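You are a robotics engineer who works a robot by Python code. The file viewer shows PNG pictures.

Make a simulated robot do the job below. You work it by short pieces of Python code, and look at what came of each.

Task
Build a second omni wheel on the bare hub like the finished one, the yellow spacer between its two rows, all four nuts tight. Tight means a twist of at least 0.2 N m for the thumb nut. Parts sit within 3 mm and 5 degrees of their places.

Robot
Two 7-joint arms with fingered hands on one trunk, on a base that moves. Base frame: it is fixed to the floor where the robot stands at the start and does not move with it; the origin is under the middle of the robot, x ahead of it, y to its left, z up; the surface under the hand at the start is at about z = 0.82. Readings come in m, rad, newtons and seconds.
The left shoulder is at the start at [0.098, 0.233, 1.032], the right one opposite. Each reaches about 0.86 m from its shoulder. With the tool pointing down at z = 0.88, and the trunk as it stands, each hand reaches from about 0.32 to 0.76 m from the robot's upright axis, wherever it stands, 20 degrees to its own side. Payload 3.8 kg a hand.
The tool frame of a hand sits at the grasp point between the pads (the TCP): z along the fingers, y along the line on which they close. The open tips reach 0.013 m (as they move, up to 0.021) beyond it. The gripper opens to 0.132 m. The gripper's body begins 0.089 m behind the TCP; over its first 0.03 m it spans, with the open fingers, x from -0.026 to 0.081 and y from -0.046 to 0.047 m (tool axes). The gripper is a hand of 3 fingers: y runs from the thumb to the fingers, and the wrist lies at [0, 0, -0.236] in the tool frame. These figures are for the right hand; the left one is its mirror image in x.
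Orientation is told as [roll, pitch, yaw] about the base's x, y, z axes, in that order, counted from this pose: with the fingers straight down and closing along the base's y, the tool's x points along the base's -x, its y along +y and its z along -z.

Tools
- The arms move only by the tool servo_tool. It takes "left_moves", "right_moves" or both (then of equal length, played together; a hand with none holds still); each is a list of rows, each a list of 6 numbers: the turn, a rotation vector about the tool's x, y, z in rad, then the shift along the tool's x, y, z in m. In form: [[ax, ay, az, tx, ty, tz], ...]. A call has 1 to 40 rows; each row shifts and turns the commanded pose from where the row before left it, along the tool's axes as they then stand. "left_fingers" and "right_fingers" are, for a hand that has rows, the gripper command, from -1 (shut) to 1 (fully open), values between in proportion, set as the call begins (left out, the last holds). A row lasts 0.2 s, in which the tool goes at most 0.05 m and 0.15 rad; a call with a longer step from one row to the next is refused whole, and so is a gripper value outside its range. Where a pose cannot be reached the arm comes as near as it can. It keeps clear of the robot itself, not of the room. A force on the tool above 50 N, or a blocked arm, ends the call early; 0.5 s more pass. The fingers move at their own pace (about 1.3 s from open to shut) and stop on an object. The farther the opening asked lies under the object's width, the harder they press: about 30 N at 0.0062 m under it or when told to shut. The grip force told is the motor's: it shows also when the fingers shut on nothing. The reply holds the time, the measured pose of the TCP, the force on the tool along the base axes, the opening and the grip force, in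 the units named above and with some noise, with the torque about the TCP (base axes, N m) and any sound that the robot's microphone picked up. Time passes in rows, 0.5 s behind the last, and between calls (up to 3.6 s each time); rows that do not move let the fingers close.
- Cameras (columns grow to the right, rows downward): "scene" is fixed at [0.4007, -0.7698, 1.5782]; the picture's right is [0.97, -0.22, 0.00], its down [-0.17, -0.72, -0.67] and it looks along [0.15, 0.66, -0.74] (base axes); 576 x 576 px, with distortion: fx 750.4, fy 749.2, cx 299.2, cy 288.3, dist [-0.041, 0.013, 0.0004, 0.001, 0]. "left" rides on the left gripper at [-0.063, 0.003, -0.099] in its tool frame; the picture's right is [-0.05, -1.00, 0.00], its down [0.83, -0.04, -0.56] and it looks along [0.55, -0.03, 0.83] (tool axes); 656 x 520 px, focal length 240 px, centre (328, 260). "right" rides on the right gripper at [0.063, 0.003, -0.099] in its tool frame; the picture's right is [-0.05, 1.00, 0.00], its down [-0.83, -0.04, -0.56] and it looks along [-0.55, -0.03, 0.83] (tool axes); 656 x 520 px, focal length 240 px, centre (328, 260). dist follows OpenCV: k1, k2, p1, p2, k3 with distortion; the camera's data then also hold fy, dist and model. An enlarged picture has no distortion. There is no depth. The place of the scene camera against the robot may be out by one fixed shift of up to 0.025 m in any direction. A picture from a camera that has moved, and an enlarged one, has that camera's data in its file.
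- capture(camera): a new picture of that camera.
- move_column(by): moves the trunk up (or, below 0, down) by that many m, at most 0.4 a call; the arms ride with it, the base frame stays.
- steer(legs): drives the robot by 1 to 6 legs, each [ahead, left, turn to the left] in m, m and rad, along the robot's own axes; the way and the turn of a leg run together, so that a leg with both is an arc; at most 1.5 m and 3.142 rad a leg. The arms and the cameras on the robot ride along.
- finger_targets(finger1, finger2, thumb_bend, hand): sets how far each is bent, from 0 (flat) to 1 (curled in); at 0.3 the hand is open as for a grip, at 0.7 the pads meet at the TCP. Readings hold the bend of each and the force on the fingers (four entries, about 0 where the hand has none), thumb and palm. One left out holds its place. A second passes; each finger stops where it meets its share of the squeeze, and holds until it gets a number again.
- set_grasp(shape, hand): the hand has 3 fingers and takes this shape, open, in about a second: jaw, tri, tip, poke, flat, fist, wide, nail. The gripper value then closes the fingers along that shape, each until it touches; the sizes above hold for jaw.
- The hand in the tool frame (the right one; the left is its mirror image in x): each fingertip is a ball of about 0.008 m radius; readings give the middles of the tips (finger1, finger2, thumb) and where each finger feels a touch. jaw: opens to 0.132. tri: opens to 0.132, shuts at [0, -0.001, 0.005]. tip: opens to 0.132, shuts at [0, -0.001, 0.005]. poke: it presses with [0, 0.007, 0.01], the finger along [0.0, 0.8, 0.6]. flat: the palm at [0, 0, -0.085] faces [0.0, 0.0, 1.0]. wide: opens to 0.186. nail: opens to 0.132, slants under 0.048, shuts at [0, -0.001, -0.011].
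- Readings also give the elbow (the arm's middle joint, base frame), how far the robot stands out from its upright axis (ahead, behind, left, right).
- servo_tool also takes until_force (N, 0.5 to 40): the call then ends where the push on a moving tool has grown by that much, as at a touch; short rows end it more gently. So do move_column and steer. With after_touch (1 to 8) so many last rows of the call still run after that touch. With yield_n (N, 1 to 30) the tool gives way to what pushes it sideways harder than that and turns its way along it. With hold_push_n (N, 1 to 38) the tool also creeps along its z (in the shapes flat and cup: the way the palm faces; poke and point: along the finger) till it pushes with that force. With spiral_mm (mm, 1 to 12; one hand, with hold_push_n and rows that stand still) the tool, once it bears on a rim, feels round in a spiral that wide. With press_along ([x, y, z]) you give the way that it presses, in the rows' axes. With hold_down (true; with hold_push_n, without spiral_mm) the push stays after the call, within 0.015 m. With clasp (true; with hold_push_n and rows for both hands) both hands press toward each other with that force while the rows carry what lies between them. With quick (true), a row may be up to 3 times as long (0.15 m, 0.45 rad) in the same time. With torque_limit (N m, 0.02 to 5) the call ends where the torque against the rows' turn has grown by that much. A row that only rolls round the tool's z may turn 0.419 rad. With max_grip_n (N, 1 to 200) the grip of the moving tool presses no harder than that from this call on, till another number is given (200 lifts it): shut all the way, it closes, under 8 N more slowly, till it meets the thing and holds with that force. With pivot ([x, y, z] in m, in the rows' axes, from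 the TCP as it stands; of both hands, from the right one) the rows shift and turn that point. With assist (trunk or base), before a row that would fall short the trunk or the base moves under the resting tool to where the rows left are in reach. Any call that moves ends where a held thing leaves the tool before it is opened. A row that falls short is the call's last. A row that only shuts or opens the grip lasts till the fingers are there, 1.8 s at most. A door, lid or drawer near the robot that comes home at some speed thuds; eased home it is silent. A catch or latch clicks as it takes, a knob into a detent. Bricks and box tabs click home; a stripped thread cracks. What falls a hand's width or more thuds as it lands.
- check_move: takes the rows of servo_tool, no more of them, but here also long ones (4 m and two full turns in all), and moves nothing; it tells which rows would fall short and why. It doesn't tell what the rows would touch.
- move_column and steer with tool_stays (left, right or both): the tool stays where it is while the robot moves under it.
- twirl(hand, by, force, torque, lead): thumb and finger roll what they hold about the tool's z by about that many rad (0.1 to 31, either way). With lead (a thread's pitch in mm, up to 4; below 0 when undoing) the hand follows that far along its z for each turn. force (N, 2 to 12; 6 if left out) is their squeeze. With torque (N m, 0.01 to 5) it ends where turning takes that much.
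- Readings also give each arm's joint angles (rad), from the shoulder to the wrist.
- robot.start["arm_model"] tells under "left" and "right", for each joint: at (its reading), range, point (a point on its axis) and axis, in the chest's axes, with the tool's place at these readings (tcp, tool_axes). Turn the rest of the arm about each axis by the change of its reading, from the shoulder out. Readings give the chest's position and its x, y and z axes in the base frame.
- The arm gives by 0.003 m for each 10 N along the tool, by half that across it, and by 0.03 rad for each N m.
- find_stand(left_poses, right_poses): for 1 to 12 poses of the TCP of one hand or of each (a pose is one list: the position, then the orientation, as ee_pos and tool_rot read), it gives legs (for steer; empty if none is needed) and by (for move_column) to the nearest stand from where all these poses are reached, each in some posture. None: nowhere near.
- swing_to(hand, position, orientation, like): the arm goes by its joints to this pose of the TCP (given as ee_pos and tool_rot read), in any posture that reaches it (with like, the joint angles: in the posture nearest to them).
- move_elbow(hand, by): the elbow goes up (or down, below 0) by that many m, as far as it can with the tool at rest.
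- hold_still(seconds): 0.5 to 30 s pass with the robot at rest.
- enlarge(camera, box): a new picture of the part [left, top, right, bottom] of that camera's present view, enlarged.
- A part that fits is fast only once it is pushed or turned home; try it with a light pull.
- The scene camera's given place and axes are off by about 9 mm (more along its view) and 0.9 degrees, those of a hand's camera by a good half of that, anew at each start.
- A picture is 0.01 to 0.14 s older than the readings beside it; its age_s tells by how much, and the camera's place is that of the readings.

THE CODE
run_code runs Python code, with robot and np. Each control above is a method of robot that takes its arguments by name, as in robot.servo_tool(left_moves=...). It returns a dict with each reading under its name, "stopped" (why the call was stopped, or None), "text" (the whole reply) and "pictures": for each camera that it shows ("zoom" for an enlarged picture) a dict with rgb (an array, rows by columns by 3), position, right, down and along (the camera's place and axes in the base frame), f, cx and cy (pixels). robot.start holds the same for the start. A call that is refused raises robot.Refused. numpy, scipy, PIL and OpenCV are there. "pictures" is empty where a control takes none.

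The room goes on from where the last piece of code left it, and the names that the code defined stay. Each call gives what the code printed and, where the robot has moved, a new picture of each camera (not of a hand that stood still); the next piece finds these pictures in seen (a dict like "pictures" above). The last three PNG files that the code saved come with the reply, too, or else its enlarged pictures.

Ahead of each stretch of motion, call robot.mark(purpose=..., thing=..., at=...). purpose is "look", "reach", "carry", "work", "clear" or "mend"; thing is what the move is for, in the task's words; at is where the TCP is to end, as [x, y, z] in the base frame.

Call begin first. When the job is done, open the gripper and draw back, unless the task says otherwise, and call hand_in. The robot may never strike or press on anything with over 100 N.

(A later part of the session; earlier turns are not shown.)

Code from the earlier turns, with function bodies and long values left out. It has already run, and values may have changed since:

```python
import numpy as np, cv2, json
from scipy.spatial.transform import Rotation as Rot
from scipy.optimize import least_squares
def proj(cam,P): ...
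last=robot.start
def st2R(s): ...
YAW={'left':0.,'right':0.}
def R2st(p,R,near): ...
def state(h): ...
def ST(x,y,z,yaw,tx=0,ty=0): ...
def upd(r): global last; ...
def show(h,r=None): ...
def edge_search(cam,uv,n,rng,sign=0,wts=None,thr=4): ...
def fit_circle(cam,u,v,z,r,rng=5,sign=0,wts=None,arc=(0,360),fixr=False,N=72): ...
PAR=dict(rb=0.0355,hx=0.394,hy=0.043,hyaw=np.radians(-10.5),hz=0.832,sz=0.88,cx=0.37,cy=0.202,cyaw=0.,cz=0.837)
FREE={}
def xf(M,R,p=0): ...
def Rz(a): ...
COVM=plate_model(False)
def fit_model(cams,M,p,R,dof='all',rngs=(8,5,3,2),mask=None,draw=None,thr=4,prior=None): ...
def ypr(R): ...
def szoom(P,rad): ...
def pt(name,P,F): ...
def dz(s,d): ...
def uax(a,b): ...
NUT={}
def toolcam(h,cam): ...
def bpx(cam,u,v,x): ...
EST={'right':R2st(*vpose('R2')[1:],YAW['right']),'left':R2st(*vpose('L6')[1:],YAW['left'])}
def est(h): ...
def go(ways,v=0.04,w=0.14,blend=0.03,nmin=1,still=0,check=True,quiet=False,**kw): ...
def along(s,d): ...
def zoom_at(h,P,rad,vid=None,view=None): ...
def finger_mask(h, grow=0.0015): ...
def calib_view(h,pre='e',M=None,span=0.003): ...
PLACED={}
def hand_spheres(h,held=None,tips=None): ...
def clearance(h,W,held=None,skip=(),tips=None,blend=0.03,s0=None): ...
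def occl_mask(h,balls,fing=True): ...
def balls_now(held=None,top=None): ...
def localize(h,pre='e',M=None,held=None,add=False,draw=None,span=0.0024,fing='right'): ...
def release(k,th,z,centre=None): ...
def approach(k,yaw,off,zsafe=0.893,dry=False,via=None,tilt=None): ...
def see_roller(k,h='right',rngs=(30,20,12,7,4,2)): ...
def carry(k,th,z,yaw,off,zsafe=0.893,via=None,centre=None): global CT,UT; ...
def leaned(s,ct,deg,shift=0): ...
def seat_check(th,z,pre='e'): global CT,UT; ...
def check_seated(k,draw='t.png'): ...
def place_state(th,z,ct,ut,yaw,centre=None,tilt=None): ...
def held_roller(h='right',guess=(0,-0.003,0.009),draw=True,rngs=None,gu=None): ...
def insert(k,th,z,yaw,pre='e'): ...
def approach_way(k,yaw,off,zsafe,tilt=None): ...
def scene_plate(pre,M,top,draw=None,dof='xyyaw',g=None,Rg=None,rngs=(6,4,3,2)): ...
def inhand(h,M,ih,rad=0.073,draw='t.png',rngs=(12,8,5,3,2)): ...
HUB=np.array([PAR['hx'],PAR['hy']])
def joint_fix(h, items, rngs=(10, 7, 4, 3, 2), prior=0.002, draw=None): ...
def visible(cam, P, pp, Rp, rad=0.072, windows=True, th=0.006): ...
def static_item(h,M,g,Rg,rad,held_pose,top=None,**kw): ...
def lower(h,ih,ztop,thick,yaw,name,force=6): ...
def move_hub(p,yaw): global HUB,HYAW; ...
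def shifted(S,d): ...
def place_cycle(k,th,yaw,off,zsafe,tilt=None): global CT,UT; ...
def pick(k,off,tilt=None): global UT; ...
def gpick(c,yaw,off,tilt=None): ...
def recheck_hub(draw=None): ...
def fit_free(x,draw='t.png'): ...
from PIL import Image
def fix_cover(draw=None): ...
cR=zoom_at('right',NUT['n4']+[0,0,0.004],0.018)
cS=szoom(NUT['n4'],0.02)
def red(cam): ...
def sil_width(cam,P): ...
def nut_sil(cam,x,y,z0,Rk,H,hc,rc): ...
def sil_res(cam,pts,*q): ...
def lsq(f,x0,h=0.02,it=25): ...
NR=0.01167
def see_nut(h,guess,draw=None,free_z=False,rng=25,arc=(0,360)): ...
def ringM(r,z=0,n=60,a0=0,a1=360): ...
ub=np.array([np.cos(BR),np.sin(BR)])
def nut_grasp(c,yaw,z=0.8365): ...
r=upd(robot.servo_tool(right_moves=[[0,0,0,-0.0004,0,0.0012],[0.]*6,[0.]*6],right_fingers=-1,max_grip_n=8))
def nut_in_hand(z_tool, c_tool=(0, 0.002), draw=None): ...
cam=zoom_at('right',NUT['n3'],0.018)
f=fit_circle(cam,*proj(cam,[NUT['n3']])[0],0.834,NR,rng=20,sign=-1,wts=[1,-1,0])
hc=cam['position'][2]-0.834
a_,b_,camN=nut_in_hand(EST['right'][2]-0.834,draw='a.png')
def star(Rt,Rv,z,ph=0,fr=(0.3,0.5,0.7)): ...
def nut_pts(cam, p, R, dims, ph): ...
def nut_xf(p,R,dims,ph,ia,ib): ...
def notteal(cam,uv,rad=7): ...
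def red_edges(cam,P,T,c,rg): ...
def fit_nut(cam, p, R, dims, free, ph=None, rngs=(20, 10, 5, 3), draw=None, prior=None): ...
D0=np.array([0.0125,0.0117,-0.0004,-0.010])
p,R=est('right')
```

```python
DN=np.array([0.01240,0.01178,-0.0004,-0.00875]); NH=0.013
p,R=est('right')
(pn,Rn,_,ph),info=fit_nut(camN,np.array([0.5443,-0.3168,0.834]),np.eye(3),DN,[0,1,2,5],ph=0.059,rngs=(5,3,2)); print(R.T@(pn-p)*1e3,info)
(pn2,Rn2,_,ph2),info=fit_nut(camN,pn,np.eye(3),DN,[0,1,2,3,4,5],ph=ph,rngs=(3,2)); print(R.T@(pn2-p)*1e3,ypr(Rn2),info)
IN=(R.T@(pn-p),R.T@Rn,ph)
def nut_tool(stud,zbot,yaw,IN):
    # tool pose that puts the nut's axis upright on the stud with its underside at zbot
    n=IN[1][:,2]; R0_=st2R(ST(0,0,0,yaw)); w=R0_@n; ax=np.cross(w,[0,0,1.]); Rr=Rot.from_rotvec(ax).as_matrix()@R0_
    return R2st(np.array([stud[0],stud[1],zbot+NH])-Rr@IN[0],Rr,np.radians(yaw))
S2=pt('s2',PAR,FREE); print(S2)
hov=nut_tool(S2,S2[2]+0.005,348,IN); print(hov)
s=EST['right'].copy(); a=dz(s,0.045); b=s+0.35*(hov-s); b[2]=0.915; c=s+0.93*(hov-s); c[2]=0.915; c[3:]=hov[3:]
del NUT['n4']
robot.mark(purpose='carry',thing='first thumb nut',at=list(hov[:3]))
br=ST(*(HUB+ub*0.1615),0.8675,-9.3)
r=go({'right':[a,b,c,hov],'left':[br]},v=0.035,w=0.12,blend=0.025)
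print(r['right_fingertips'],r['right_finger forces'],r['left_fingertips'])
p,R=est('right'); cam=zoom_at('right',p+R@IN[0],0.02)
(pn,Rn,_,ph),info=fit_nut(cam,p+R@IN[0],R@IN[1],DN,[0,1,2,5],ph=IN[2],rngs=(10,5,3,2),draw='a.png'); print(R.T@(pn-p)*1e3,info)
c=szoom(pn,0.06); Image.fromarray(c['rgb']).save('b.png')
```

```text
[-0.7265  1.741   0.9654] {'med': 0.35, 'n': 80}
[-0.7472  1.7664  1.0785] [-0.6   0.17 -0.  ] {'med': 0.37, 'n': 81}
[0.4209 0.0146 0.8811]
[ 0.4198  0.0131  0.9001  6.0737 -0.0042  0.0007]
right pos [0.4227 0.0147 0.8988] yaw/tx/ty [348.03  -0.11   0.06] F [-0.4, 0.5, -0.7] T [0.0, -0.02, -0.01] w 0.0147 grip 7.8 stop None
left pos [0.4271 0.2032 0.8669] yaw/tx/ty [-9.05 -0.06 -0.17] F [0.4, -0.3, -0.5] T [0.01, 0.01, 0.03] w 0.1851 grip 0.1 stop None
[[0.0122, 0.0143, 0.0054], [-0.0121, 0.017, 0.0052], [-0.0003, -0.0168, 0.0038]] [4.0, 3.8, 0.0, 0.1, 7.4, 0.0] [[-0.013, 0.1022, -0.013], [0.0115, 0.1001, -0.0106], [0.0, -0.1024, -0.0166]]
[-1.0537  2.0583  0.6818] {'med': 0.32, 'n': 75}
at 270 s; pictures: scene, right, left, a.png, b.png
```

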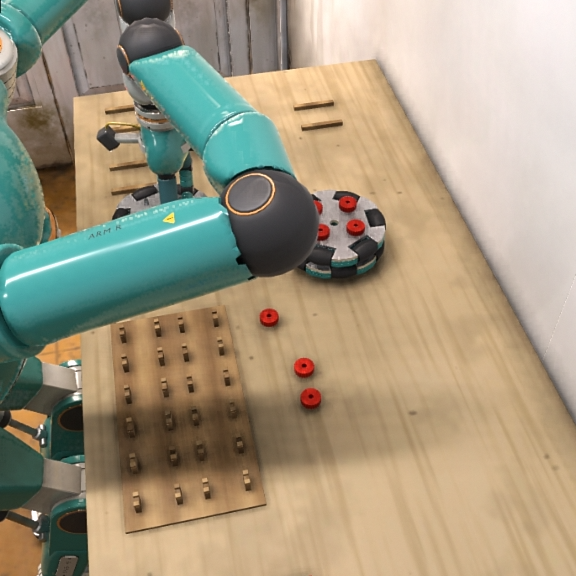

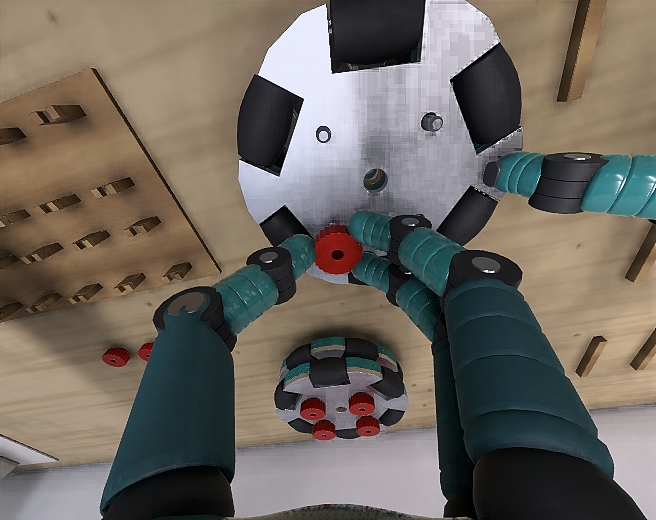

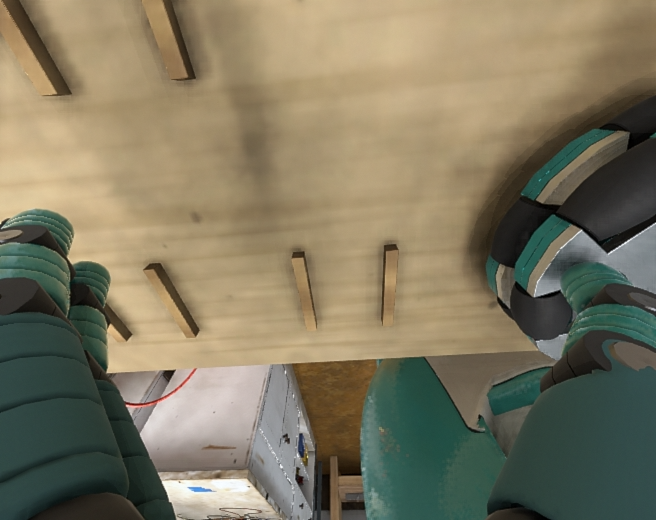

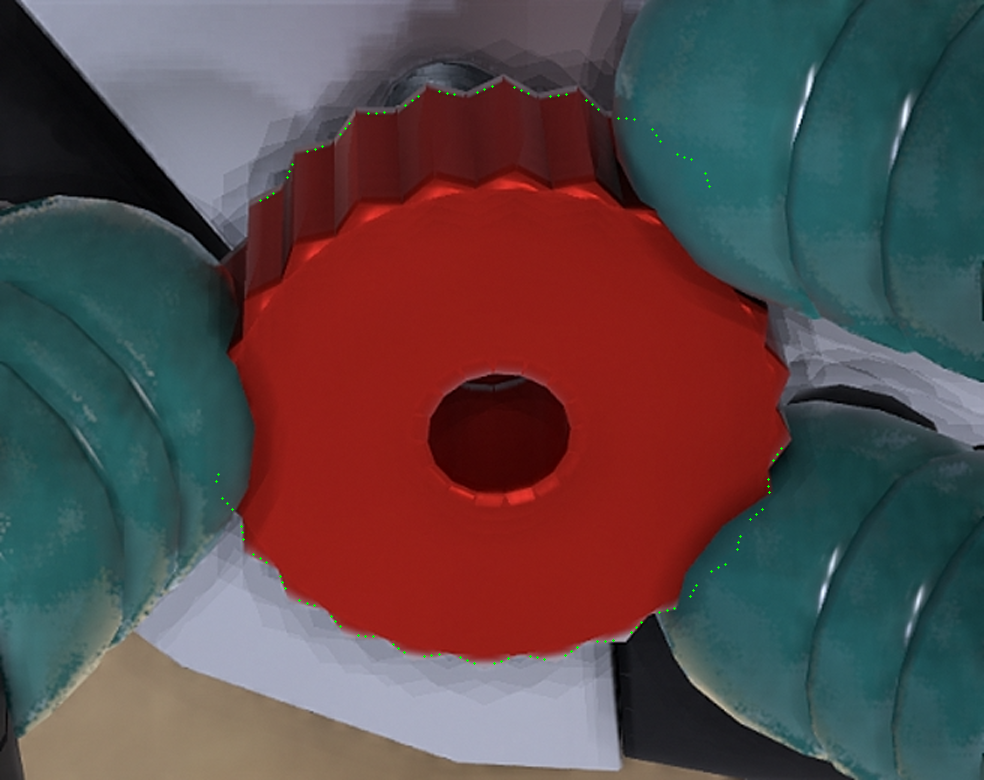

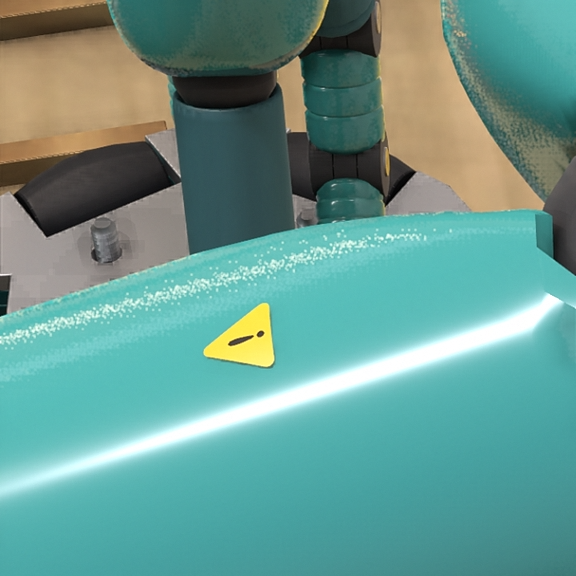

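```python
IN=(R.T@(pn-p),R.T@Rn,ph)
robot.mark(purpose='work',thing='wheel, held steady',at=[0.4275,0.202,0.863])
r=upd(robot.servo_tool(left_moves=[[0.]*6]*6,hold_push_n=5,hold_down=True)); show('left'); print(r['text'][:900])
EST['left']=state('left')
def loc_k(draw=None):
    return localize('right','k',COVM,None,draw=draw,span=0.003)
cam=loc_k('a.png'); p,R=est('right'); print('nut axis off mm',(p+R@IN[0]-S2)*1e3)
```

```text
left pos [0.4283 0.203  0.862 ] yaw/tx/ty [-9.    0.63 -0.17] F [0.3, 1.2, 3.6] T [-0.32, 0.06, 0.02] w 0.1851 grip 0.0 stop None
time: 271.0
left_ee_pos: [0.4283, 0.203, 0.862]
left_tool_rot: [-0.011, -0.003, -0.157]
left_contact_force: [0.3, 1.2, 3.6]
left_mean force: [0.09, 0.31, 1.4]
left_still pressing with: 5
left_wrist_torque: [-0.32, 0.06, 0.02]
left_width: 0.1851
left_finger_force: 0.0
left_shape: wide
left_bend: [0.01, 0.04, 0.0]
left_finger forces: [0.0, 0.0, 0.0, 0.1, 3.0, 0.0]
left_fingertips: [[-0.013, 0.1022, -0.013], [0.0115, 0.1001, -0.0106], [0.0, -0.1024, -0.0166]]
left_touch: [-, -, [-0.0002, -0.1018, -0.0089]]
left_joint angles: [1.756, 1.463, -0.827, 2.484, -1.281, 1.667, -0.246]
left_elbow: [0.3704, 0.4967, 1.0566]
right_ee_pos: [0.4228, 0.0144, 0.8988]
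right_tool_rot: [0.003, 0.003, -0.209]
right_contact_force: [-0.4, 0.3, -0.7]
right_mean force: [-0.06, -0.13, -0.14]
right_wrist_torque: [0.01, -0.01, 0.0]
right_width: 0.0149
right_finger_force: 8.0
right_shape: tip
right_bend: [0.66, 0.65, 
right sees plate off by mm [-0.99 -0.44 -0.07] yaw 0.25 {'med': 0.26, 'inl': 240, 'n': 282}
nut axis off mm [ 2.4162  1.2365 17.8424]
at 271 s; pictures: scene, left, a.png
```

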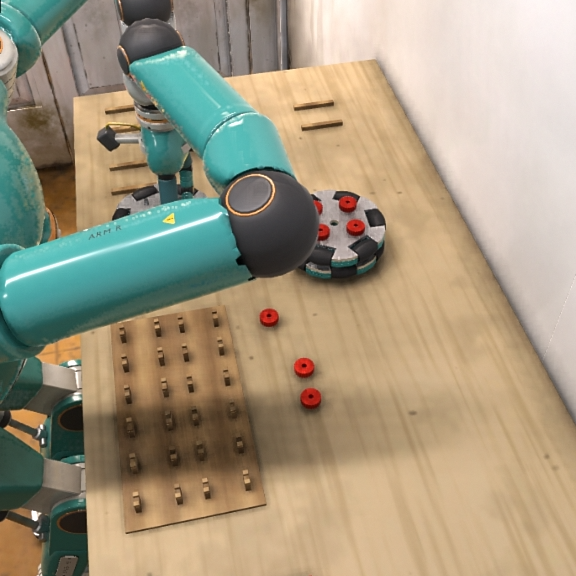

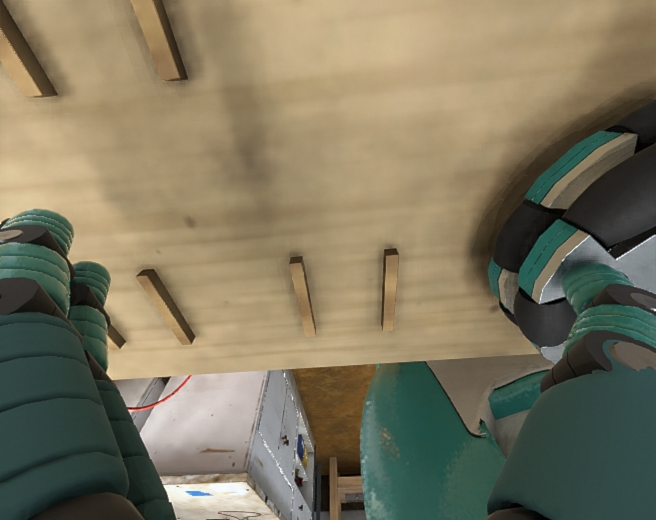

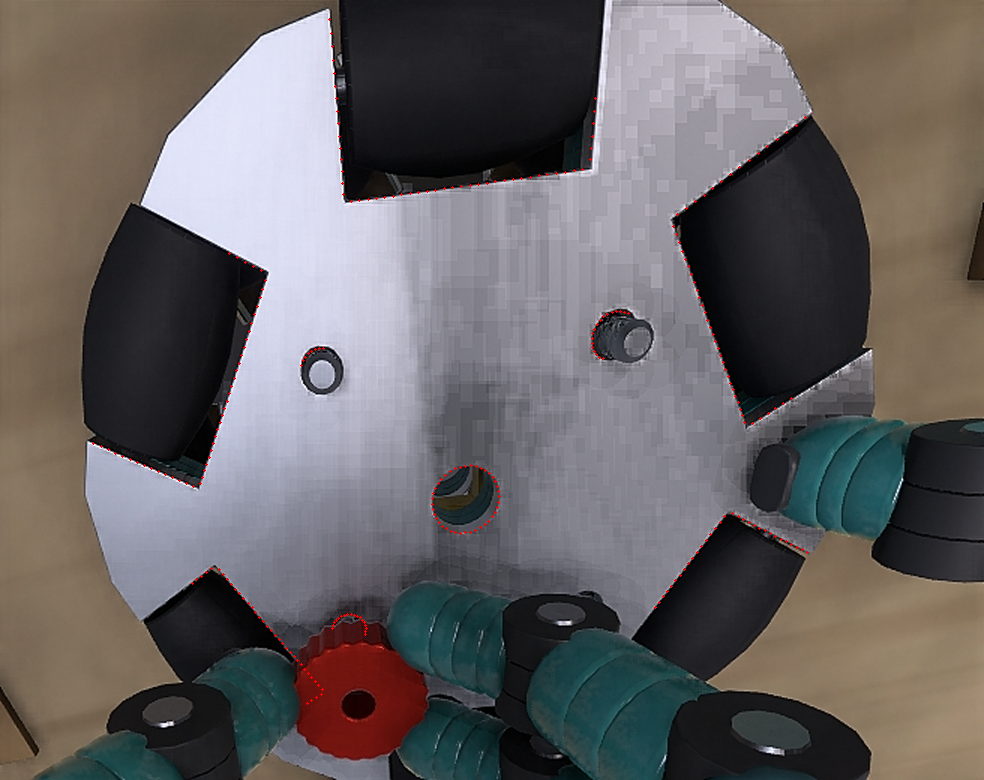

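```python
def nut_ih(IN,draw=None,free=(0,1,2,5),rngs=(10,5,3,2),ph=True):
    p,R=est('right'); cam=zoom_at('right',p+R@IN[0],0.02)
    (pn,Rn,_,ph_),info=fit_nut(cam,p+R@IN[0],R@IN[1],DN,list(free),ph=IN[2] if ph else None,rngs=rngs,draw=draw); print('nut in tool',(R.T@(pn-p)*1e3).round(2),'world',pn,'tilt',ypr(Rn)[:2],info)
    return R.T@(pn-p),R.T@Rn,ph_
t=nut_tool(S2,S2[2]+0.0018,348,IN)
robot.mark(purpose='carry',thing='first thumb nut',at=list(dz(t,-0.003)[:3]))
r=go({'right':[t]},v=0.003,w=0.02,nmin=2)
cam=loc_k(); IN=nut_ih(IN); p,R=est('right'); e=(p+R@IN[0]-S2); print('nut axis off mm',e*1e3)
if np.linalg.norm(e[:2])<0.001:
    t1=nut_tool(S2,S2[2]+0.0006,348,IN); t2=nut_tool(S2,S2[2]-0.006,348,IN)
    r=go({'right':[t1,t2]},v=0.0012,w=0.02,blend=0.0003,until_force=2.5)
    print(r['text'][r['text'].find('right_ee_pos'):])
    cam=loc_k(); IN=nut_ih(IN,'a.png'); p,R=est('right'); e=(p+R@IN[0]-S2); print('nut top off mm',e*1e3)
```

```text
right pos [0.4188 0.0124 0.8962] yaw/tx/ty [348.03  -0.17   0.06] F [-0.5, -0.3, 0.1] T [-0.03, -0.02, -0.01] w 0.0149 grip 7.9 stop None
right sees plate off by mm [ 0.23  0.49 -0.58] yaw 0.2 {'med': 0.21, 'inl': 235, 'n': 265}
nut in tool [-0.92  1.95  0.39] world [0.4201 0.0138 0.8966] tilt [-0.01  0.05] {'med': 0.26, 'n': 76}
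nut axis off mm [-0.7271 -0.8038 15.517 ]
at 272 s; pictures: scene, right, 706_zoom.png, 707_zoom.png
```

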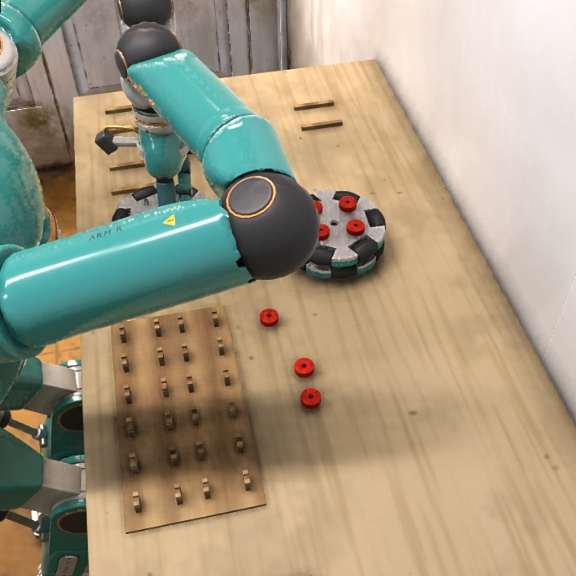

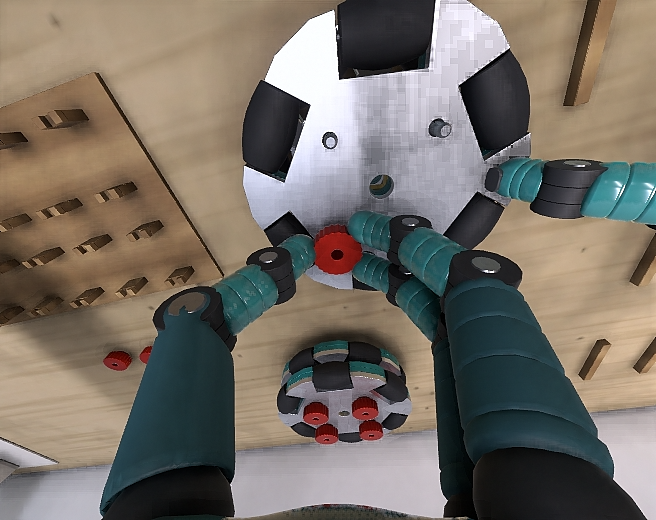

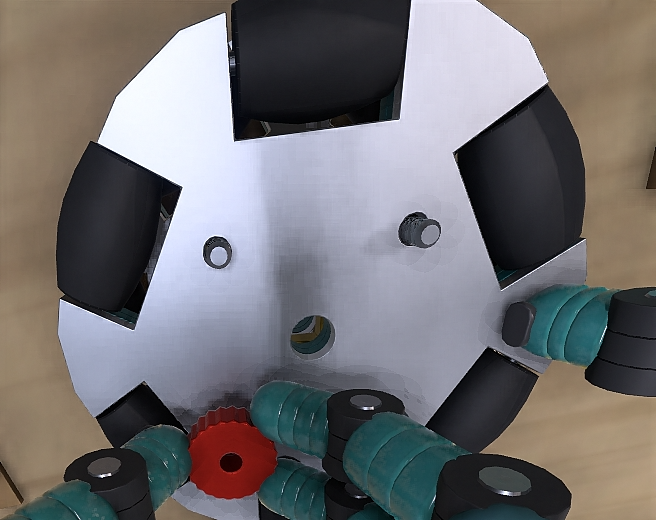

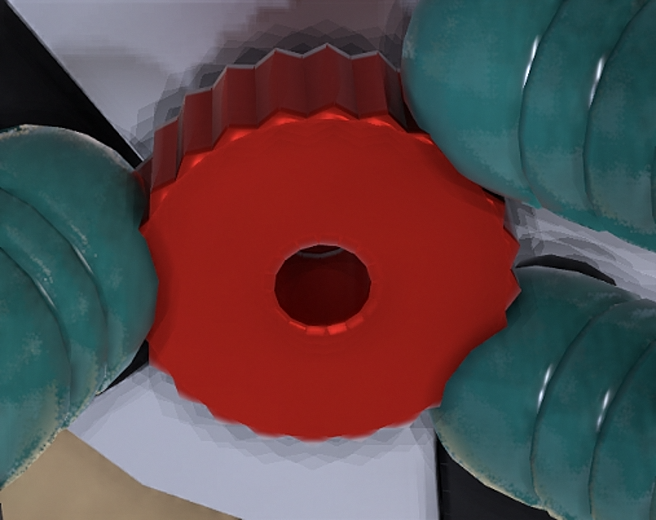

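```python
t1=nut_tool(S2,S2[2]+0.0008,348,IN); t2=nut_tool(S2,S2[2]-0.006,348,IN)
r=go({'right':[t1,t2]},v=0.0012,w=0.02,blend=0.0003,until_force=2.5)
print(r['text'][r['text'].find('right_ee_pos'):]); print(r['left_contact_force'],r.get('left_still pressing with'))
cam=loc_k(); IN=nut_ih(IN,'a.png'); p,R=est('right'); e=(p+R@IN[0]-S2); print('nut top off mm',e*1e3)
```

```text
right pos [0.4198 0.0131 0.8896] yaw/tx/ty [348.54  -0.29   0.11] F [0.0, -1.2, 0.6] T [0.02, 0.0, 0.03] w 0.015 grip 7.9 stop stopped in row 8 (right hand): the force on the tool changed by as much as was asked; the commanded pose now lies on the row's line, as far along as the tool got
right_ee_pos: [0.4198, 0.0131, 0.8896]
right_tool_rot: [0.005, 0.002, -0.2]
right_contact_force: [0.0, -1.2, 0.6]
right_wrist_torque: [0.02, 0.0, 0.03]
right_width: 0.015
right_finger_force: 7.9
right_shape: tip
right_bend: [0.66, 0.65, 0.65]
right_finger forces: [4.0, 5.0, 0.0, 0.0, 8.2, 0.1]
right_fingertips: [[0.0124, 0.0156, 0.0046], [-0.0118, 0.016, 0.0054], [-0.0003, -0.0168, 0.0038]]
right_touch: [[0.007, 0.0113, 0.005], [-0.0075, 0.012, 0.0048], [-0.0012, -0.0099, 0.0041]]
right_joint angles: [2.3, 0.74, -1.236, 2.131, -1.269, 1.571, -2.597]
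right_elbow: [0.4949, -0.2782, 1.1168]
right joints allow a turn about the tool's z of: [5.934, -0.349]
trunk travel left (down, up): [-0.321, 0.16]
robot x, y, heading: [0.0892, -0.0002, -0.0]
stands out: [0.478, 0.285, 0.562, 0.342]
chest position: [0.138, -0.0007, 1.0216]
chest axes: [[0.8556, -0.0001, -0.5177], [0.0, 1.0, -0.0001], [0.5177, 0.0001, 0.8556]]
stopped in row 8 (right hand): the force on the tool changed by as much as was asked; the commanded pose now lies on the row's line, as far along as the tool got
[-0.2, 1.9, 5.4] 5
right sees plate off by mm [ 0.38 -0.25 -1.  ] yaw 0.15 {'med': 0.24, 'inl': 225, 'n': 275}
nut in tool [-1.07  1.87  0.54] world [0.4206 0.0148 0.8901] tilt [ 0.09 -0.01] {'med': 0.31, 'n': 76}
nut top off mm [-0.2442  0.1903  8.9505]
at 274 s; pictures: scene, right, a.png
```

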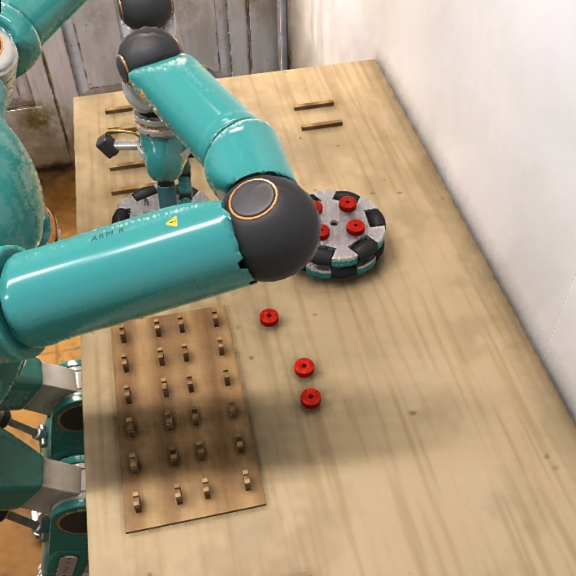

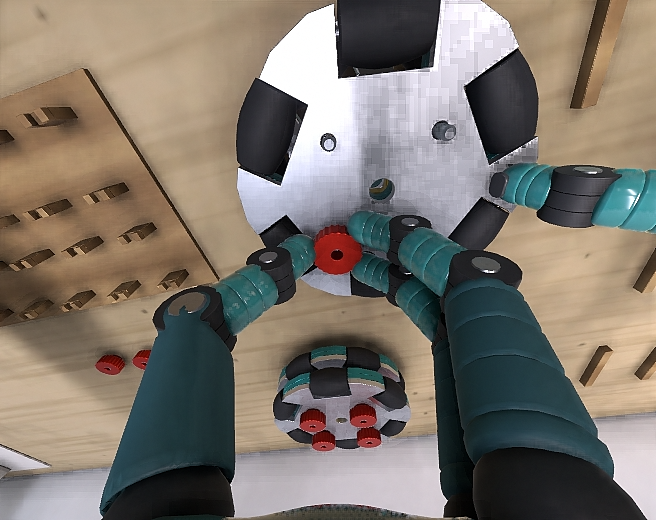

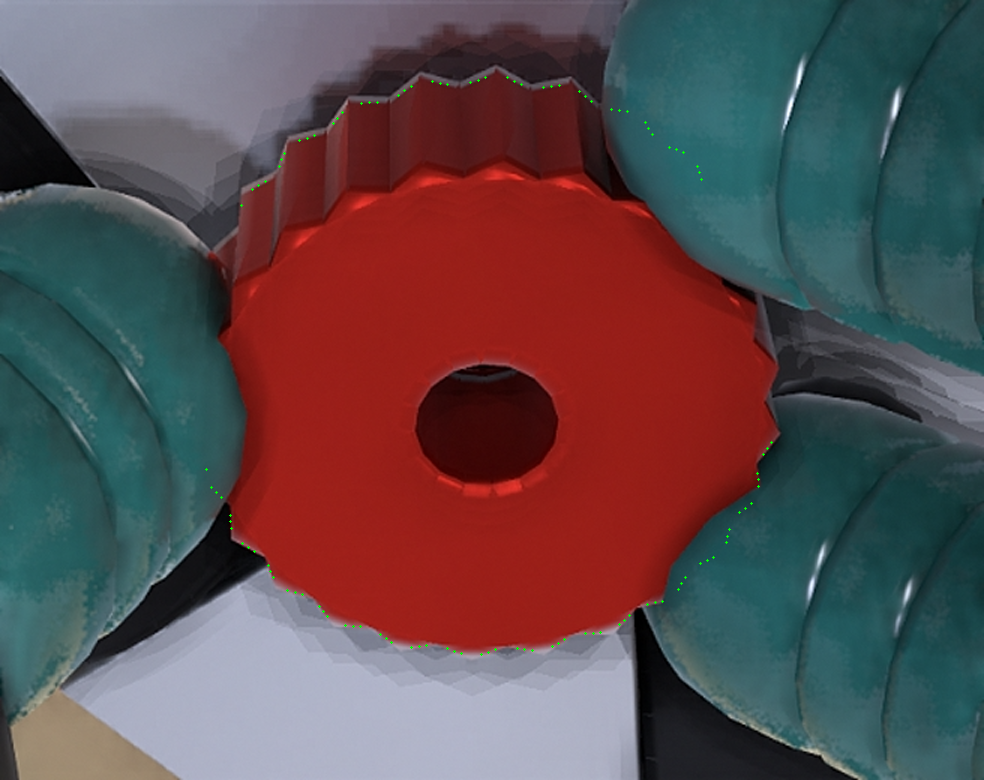

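```python
robot.mark(purpose='work',thing='first thumb nut',at=list(dz(EST['right'],-0.004)[:3]))
r=upd(robot.servo_tool(right_moves=[[0,0,0.25,0,0,0.0002]]*3,pivot=[float(IN[0][0]),float(IN[0][1]),0.0],torque_limit=0.12)); show('right'); print(r.get('sound'))
r=upd(robot.twirl(hand='right',by=6.28,lead=0.8,torque=0.12,force=5))
print(r['text'])
EST['right']=state('right')
cam=loc_k(); IN=nut_ih(IN,'a.png',ph=False,rngs=(30,12,5,3,2))
```

```text
right pos [0.4191 0.0149 0.8898] yaw/tx/ty [305.45  -0.11   0.34] F [0.9, 0.9, 0.5] T [-0.02, -0.03, 0.04] w 0.0152 grip 8.0 stop None
None
time: 294.3
left_ee_pos: [0.4276, 0.2015, 0.8603]
left_tool_rot: [-0.018, -0.009, -0.16]
left_contact_force: [-0.7, 0.4, 5.1]
left_mean force: [-0.01, -0.5, 4.89]
left_still pressing with: 5
left_wrist_torque: [-0.49, 0.09, -0.05]
left_width: 0.1849
left_finger_force: 0.1
left_shape: wide
left_bend: [0.01, 0.04, 0.0]
left_finger forces: [0.0, 0.0, 0.1, 0.1, 5.0, 0.0]
left_fingertips: [[-0.013, 0.1022, -0.013], [0.0115, 0.1001, -0.0106], [0.0001, -0.1012, -0.0161]]
left_touch: [-, -, [-0.0006, -0.1025, -0.0093]]
left_joint angles: [1.751, 1.466, -0.824, 2.487, -1.285, 1.66, -0.253]
left_elbow: [0.3713, 0.4956, 1.0586]
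right_ee_pos: [0.4219, 0.0145, 0.8889]
right_tool_rot: [-0.007, -0.007, 2.191]
right_contact_force: [-0.2, -0.2, 0.3]
right_mean force: [0.15, -0.15, 0.4]
right_wrist_torque: [0.01, -0.02, 0.0]
right_width: 0.0221
right_finger_force: 0.0
right_shape: tip
right_bend: [0.63, 0.63, 0.63]
right_finger forces: [0.1, 0.0, 0.1, 0.0, 0.0, 0.0]
right_fingertips: [[0.0119, 0.0187, 0.0052], [-0.0118, 0.02, 0.0064], [0.0, -0.0203, 0.0036]]
right_joint angles: [2.407, 0.764, -1.36, 2.122, -1.225, 1.456, 1.251]
right_elbow: [0.4842, -0.2753, 1.1462]
trunk travel left (down, up): [-0.324, 0.158]
robot x, y, heading: [0.0892, -0.0002, -0.0]
stands out: [0.469, 0.285, 0.563, 0.339]
chest position: [0.1376, 0.0003, 1.0204]
chest axes: [[0.8553, 0.0, -0.5181], [0.0, 1.0, 0.0001], [0.5181, -0.0001, 0.8553]]
fingers rolled: 6.283
strokes: 3
right sees plate off by mm [-0.12 -1.34 -0.08] yaw -0.29 {'med': 0.28, 'inl': 179, 'n': 206}
nut in tool [0.65 1.65 0.37] world [0.4212 0.0145 0.8886] tilt [-0.66  0.42] {'med': 0.42, 'n': 109}
at 294 s; pictures: scene, right, a.png
```

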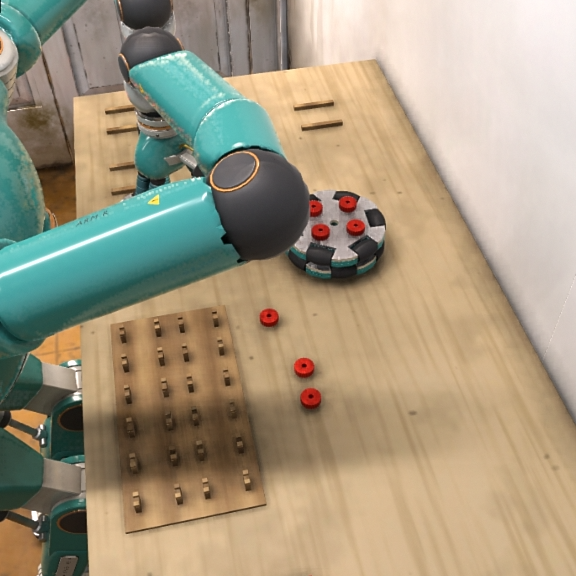

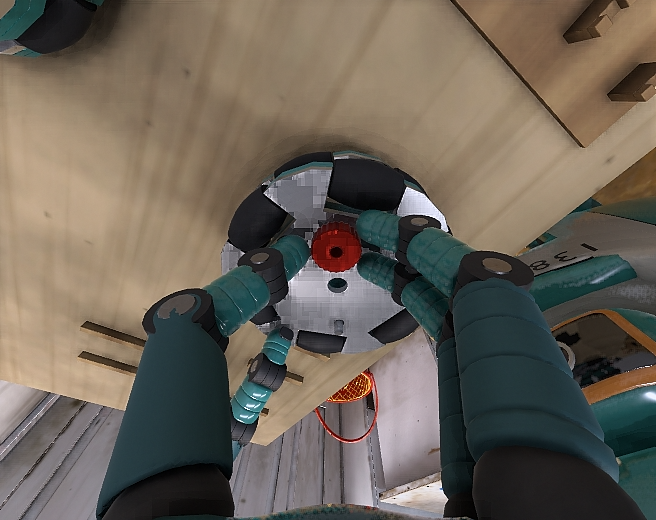

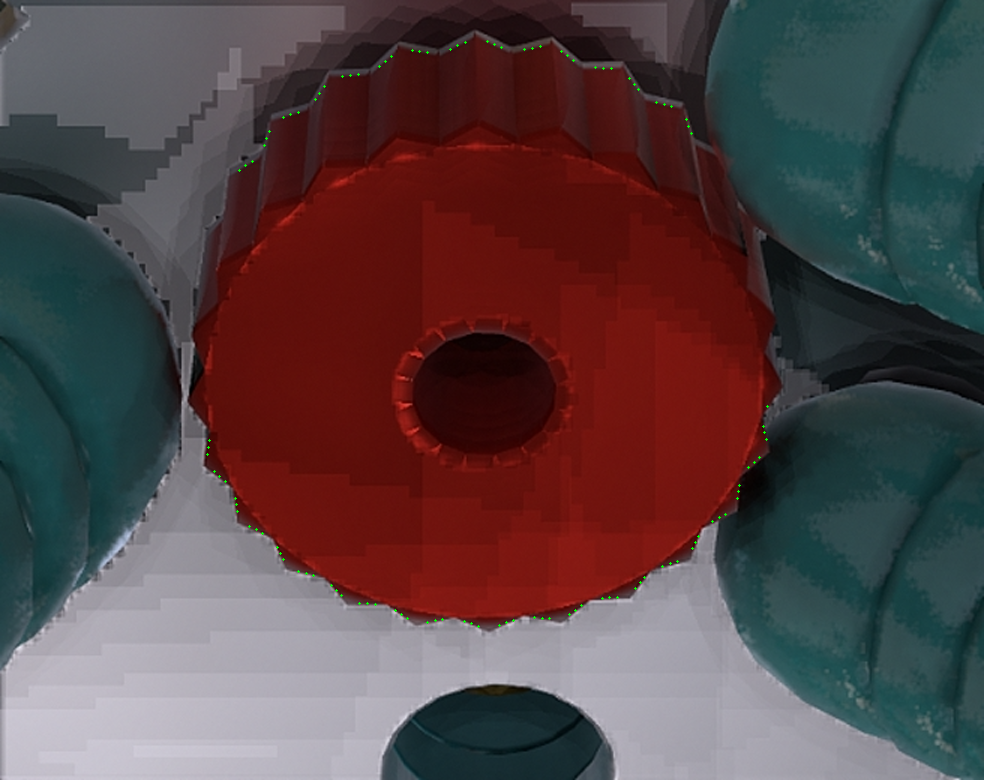

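```python
print(np.degrees(EST['right'][3:]),np.degrees(YAW['right']))
YAW['right']=np.radians(125.5); EST['right'][3]=(EST['right'][3]+np.pi)%(2*np.pi)-np.pi; print(EST['right'],np.degrees(EST['right'][3]))
for k,x in PLACED.items():
    if x[2]>0.86: print(k,'r',np.linalg.norm(x[:2]-HUB).round(4),'ang',np.degrees(np.arctan2(*(x[:2]-HUB)[::-1])).round(1),'z',x[2].round(4))
ROLS=[x for x in PLACED.values() if x[2]>0.86]
def tip_clear(stud,ztcp,yaw,w):
    e=(w-0.015)/2
    tips=np.array([[0.012,0.0163+e,0.0055],[-0.012,0.0163+e,0.0055],[0,-0.017-e,0.0042]])-[0,0.0018,0]
    S=[]
    for t in tips:
        sg=np.sign(t[1])
        for k,rr in((0,0.009),(0.007,0.010),(0.014,0.010)): S.append([t[0],t[1]+sg*k,t[2]-k,rr])
    S=np.array(S); P=S[:,:3]@st2R(ST(0,0,0,yaw)).T+[stud[0],stud[1],ztcp]; d=1
    for x in ROLS:
        u=uax(x[3],0); t=np.clip((P-x[:3])@u,-0.015,0.015); rad=np.linalg.norm(P-x[:3]-t[:,None]*u,axis=1); d=min(d,(rad-(0.012-t**2/(2*0.072))-S[:,3]).min())
    return d*1e3
ys=np.arange(0,360,15)
print('yaw',ys)
for i in (2,3,4,1):
    S_=pt('s%d'%i,PAR,FREE)
    for z,w in((0.8895,0.015),(0.886,0.015),(0.886,0.023),(0.8905,0.023)): print(i,z,w,np.array([tip_clear(S_,z,y,w) for y in ys]).round(0).astype(int))
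```

```text
[125.8286   0.4011  -0.4011] 125.53364915510133
[ 0.4222  0.016   0.889   2.1961  0.007  -0.007 ] 125.82857408003494
g r 0.0603 ang 49.7 z 0.8645
j r 0.0599 ang -10.3 z 0.8645
l r 0.0601 ang -130.9 z 0.8645
h r 0.0606 ang 169.4 z 0.8645
i r 0.0606 ang 109.9 z 0.8645
e r 0.0596 ang -70.8 z 0.8645
yaw [  0  15  30  45  60  75  90 105 120 135 150 165 180 195 210 225 240 255 270 285 300 315 330 345]
2 0.8895 0.015 [2 2 3 4 6 9 8 5 2 1 0 1 2 3 1 0 1 2 3 6 8 7 5 3]
2 0.886 0.015 [-1 -1 -1  1  3  6  5  2 -1 -2 -3 -2 -1  0 -2 -3 -2 -1  0  3  5  5  2  0]
2 0.886 0.023 [-3 -3 -2 -1  2  5  3  3 -1 -3 -4 -4 -3 -2 -4 -4 -3 -2  1  5  3  3  1 -2]
2 0.8905 0.023 [1 2 3 4 6 8 7 6 3 1 0 1 2 2 1 0 1 2 4 8 6 6 4 2]
3 0.8895 0.015 [4 6 8 7 5 3 1 1 1 2 3 2 1 1 1 3 6 9 7 5 3 2 2 2]
3 0.886 0.015 [ 1  3  5  5  2  0 -2 -3 -2 -1  0 -1 -2 -2 -2  1  4  7  5  2  0 -1 -1 -1]
3 0.886 0.023 [-1  2  3  4  3 -1 -2 -4 -4 -3 -2 -3 -4 -4 -2  1  4  4  4  1 -1 -2 -3 -2]
3 0.8905 0.023 [3 6 6 7 6 3 2 1 0 1 2 1 0 1 2 4 7 8 8 5 3 2 1 2]
4 0.8895 0.015 [3 3 2 1 1 2 3 6 8 8 5 3 2 2 3 4 6 9 8 5 3 1 1 1]
4 0.886 0.015 [-1  1 -1 -2 -2 -1  1  3  6  5  3  0 -1 -1  0  1  3  7  6  3  0 -2 -2 -2]
4 0.886 0.023 [-2 -2 -3 -4 -3 -2  1  5  3  3  1 -1 -3 -3 -2  0  2  5  3  3  0 -3 -4 -4]
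4 0.8905 0.023 [2 2 1 1 1 2 5 8 6 7 5 3 2 2 3 4 6 8 7 7 3 1 1 1]
1 0.8895 0.015 [1 1 2 3 6 9 8 5 3 2 2 2 4 6 7 8 5 3 1 1 1 2 3 2]
1 0.886 0.015 [-2 -2 -1  1  4  6  5  2  0 -1 -1 -1  1  3  5  5  2  0 -2 -2 -2 -1  0 -1]
1 0.886 0.023 [-4 -4 -2  1  3  4  5  1 -1 -2 -3 -2 -1  2  3  3  3 -1 -2 -4 -4 -3 -2 -3]
1 0.8905 0.023 [0 1 2 4 7 7 8 5 3 2 2 2 3 6 6 7 6 3 2 1 0 1 2 1]
at 294 s; pictures: none, as the robot has not moved
```

```python
PV=np.array([0.0,0.0018,0.0]); WOPEN=2*0.0235/0.132-1; YHI,YLO=356.,18.
def roll(yaw_to,shifts=None,lead_in=0,step=0.40,**kw):
    # turn about the nut's axis to yaw_to; shifts: function of the fraction 0..1 -> world shift of the pivot
    s=EST['right'].copy(); p,R=est('right'); d=np.radians(yaw_to)-s[3]; n=max(1,int(np.ceil(abs(d)/step))); j0=last['right_joint angles'][6]
    shifts=shifts or (lambda u:np.zeros(3)); rows=[[0.]*6]*lead_in; Rk=R.copy(); c=p+R@PV
    for k in range(n):
        t=Rk.T@(np.array(shifts((k+1)/n))-np.array(shifts(k/n))); rows=rows+[[0.,0.,float(-d/n),*map(float,t)]]; Rk=Rk@Rz(-d/n)
    t0=last['time']; r=upd(robot.servo_tool(right_moves=rows,pivot=list(map(float,PV)),**kw))
    YAW['right']=s[3]-(r['right_joint angles'][6]-j0) if r['stopped'] else s[3]+d
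    sm=state('right'); u=np.clip((sm[3]-s[3])/d,0,1); Rn=st2R(sm); pe=c+np.array(shifts(u))-Rn@PV
    EST['right']=sm.copy()
    if np.linalg.norm(pe-sm[:3])<0.004: EST['right'][:3]=pe+0.3*(sm[:3]-pe)
    YAW['right']=sm[3]
    print('yaw %.1f'%np.degrees(sm[3]),'dt %.1f'%(r['time']-t0),'F',r['right_contact_force'],'T',r['right_wrist_torque'],'w',r['right_width'],'ff',r['right_finger forces'],'L',r['left_contact_force'],'|',r['stopped'],'|',[l for l in r['text'].split('\n') if 'sound' in l or 'hear' in l])
    return r
def back(S,yaw=YHI,z=0.890,zpass=0.8918,**kw):
    p,R=est('right'); c=p+R@PV; e=np.array([S[0],S[1],0])-[c[0],c[1],0]
    f=lambda u:e*min(1,u*2)+np.array([0,0,np.interp(u,[0,0.1,0.85,1],[c[2],max(zpass,z),max(zpass,z),z])-c[2]])
    return roll(yaw,f,lead_in=int(last['right_width']<0.019),right_fingers=WOPEN,**kw)
def stroke(S,yaw=YLO,z=0.890,lim=0.07,force=8,**kw):
    p,R=est('right'); c=p+R@PV; e=np.array([S[0],S[1],z])-c
    return roll(yaw,lambda u:e*u,lead_in=int(last['right_width']>0.019),right_fingers=-1,max_grip_n=force,torque_limit=lim,**kw)
def look_nut(S,ztop,draw=None):
    cam=loc_k(); p,R=est('right'); g=np.array([S[0],S[1],ztop]); cam=zoom_at('right',g,0.02)
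    (pn,Rn,_,ph_),info=fit_nut(cam,g,np.eye(3),DN,[0,1,2,5],rngs=(24,10,5,3,2),draw=draw)
    (pz,_,_,_),_=fit_nut(cam,g+(pn-g)*[0,0,1],np.eye(3),DN,[2,5],ph=ph_,rngs=(12,5,3))
    print('nut off mm',((pn-g)[:2]*1e3).round(2),'top',pn[2].round(4),'top if on axis',pz[2].round(4),'in tool',(R.T@(pn-p)*1e3).round(1),info); return pn
back(S2); pn=look_nut(S2,0.8886)
stroke(S2); pn=look_nut(S2,0.8877,'a.png')
```

```text
Traceback (most recent call last):
  File "code124", line 28, in <module>
    back(S2); pn=look_nut(S2,0.8886)
    ~~~~^^^^
  File "code124", line 19, in back
    return roll(yaw,f,lead_in=int(last['right_width']<0.019),right_fingers=WOPEN,**kw)
  File "code124", line 8, in roll
    t0=last['time']; r=upd(robot.servo_tool(right_moves=rows,pivot=list(map(float,PV)),**kw))
                           ~~~~~~~~~~~~~~~~^^^^^^^^^^^^^^^^^^^^^^^^^^^^^^^^^^^^^^^^^^^^^^^^^
Refused: row 1 steps farther than a row can; nothing moved
at 294 s; pictures: scene
```

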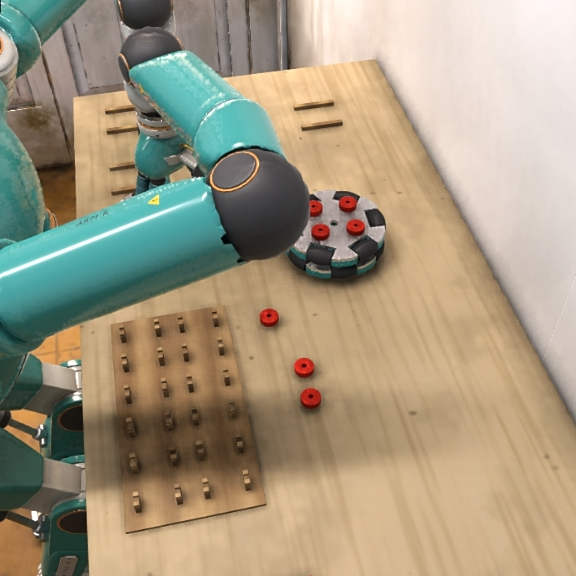

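```python
def okrow(row,**kw):
    try: robot.servo_tool(right_moves=[row,[0,0,0,0,0,0.5]],**kw); return 'MOVED'
    except robot.Refused as e: return str(e)[:6]
for row,kw in [([0,0,0.4,0,0,0],{}),([0,0,0.4,0,0,0],dict(pivot=[0,0.0018,0])),([0,0,0.4,0,0,0.0005],dict(pivot=[0,0.0018,0])),([0,0,0.4,0,0,0.001],dict(pivot=[0,0.0018,0])),([0,0,0.4,0,0,0.002],{}),([0,0,0.4,0,0,0.004],{}),([0,0,0.4,0.0009,0,0],{}),([0,0,0.4,0.0019,0,0],{}),([0,0,0.4,0.003,0,0],{}),([0,0,0.4,0.005,0,0],{})]:
    print(row,kw,okrow(row,**kw))
```

```text
[0, 0, 0.4, 0, 0, 0] {} row 2 
[0, 0, 0.4, 0, 0, 0] {'pivot': [0, 0.0018, 0]} row 2 
[0, 0, 0.4, 0, 0, 0.0005] {'pivot': [0, 0.0018, 0]} row 2 
[0, 0, 0.4, 0, 0, 0.001] {'pivot': [0, 0.0018, 0]} row 2 
[0, 0, 0.4, 0, 0, 0.002] {} row 1 
[0, 0, 0.4, 0, 0, 0.004] {} row 1 
[0, 0, 0.4, 0.0009, 0, 0] {} row 2 
[0, 0, 0.4, 0.0019, 0, 0] {} row 2 
[0, 0, 0.4, 0.003, 0, 0] {} row 1 
[0, 0, 0.4, 0.005, 0, 0] {} row 1
at 294 s; pictures: scene
```

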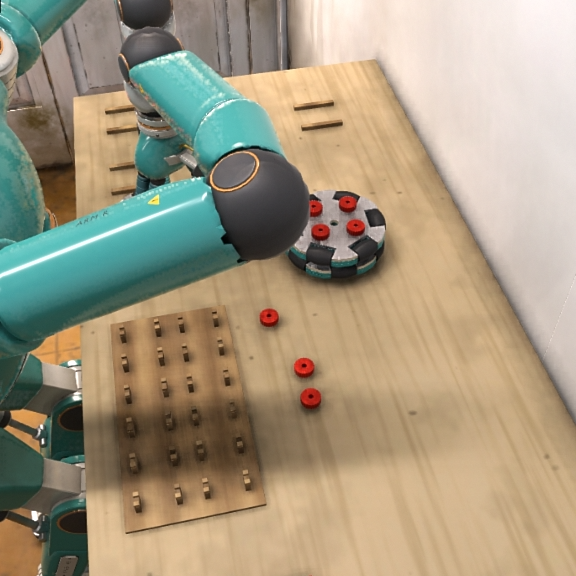

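```python
def back(S,yaw=YHI,z=0.890,zpass=0.8918,**kw):
    p,R=est('right'); c=p+R@PV; e=np.array([S[0],S[1],0])-[c[0],c[1],0]; n=max(1,int(np.ceil(abs(np.radians(yaw)-EST['right'][3])/0.40))); rate=0.00135*n
    zf=lambda u:min(max(zpass,z,c[2]),c[2]+rate*u,z+rate*(1-u)) if abs(z-c[2])<rate else c[2]+(z-c[2])*u
    f=lambda u:e*u+np.array([0,0,zf(u)-c[2]])
    return roll(yaw,f,lead_in=int(last['right_width']<0.019),right_fingers=WOPEN,**kw)
back(S2); pn=look_nut(S2,0.8886)
stroke(S2); pn=look_nut(S2,0.8877,'a.png')
```

```text
yaw 355.6 dt 2.7 F [-0.3, -0.1, -1.2] T [-0.03, 0.04, 0.0] w 0.0222 ff [0.0, 0.1, 0.1, 0.0, 0.0, 0.0] L [-0.4, 1.0, 3.9] | None | []
right sees plate off by mm [ 1.05 -0.38 -0.48] yaw -0.67 {'med': 0.26, 'inl': 242, 'n': 283}
nut off mm [0.22 0.69] top 0.8891 top if on axis 0.8893 in tool [-1.3  1.9  1.3] {'med': 0.34, 'n': 99}
yaw 17.1 dt 4.1 F [-4.2, 0.5, 0.0] T [-0.02, -0.01, 0.03] w 0.0172 ff [5.8, 3.7, 0.1, 0.0, 5.7, 0.0] L [0.1, -2.3, 5.4] | None | []
right sees plate off by mm [-0.02  0.06 -0.08] yaw -0.43 {'med': 0.22, 'inl': 218, 'n': 243}
nut off mm [0.21 0.4 ] top 0.888 top if on axis 0.8884 in tool [-0.2  2.4  2. ] {'med': 0.27, 'n': 74}
at 301 s; pictures: scene, right, a.png
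```

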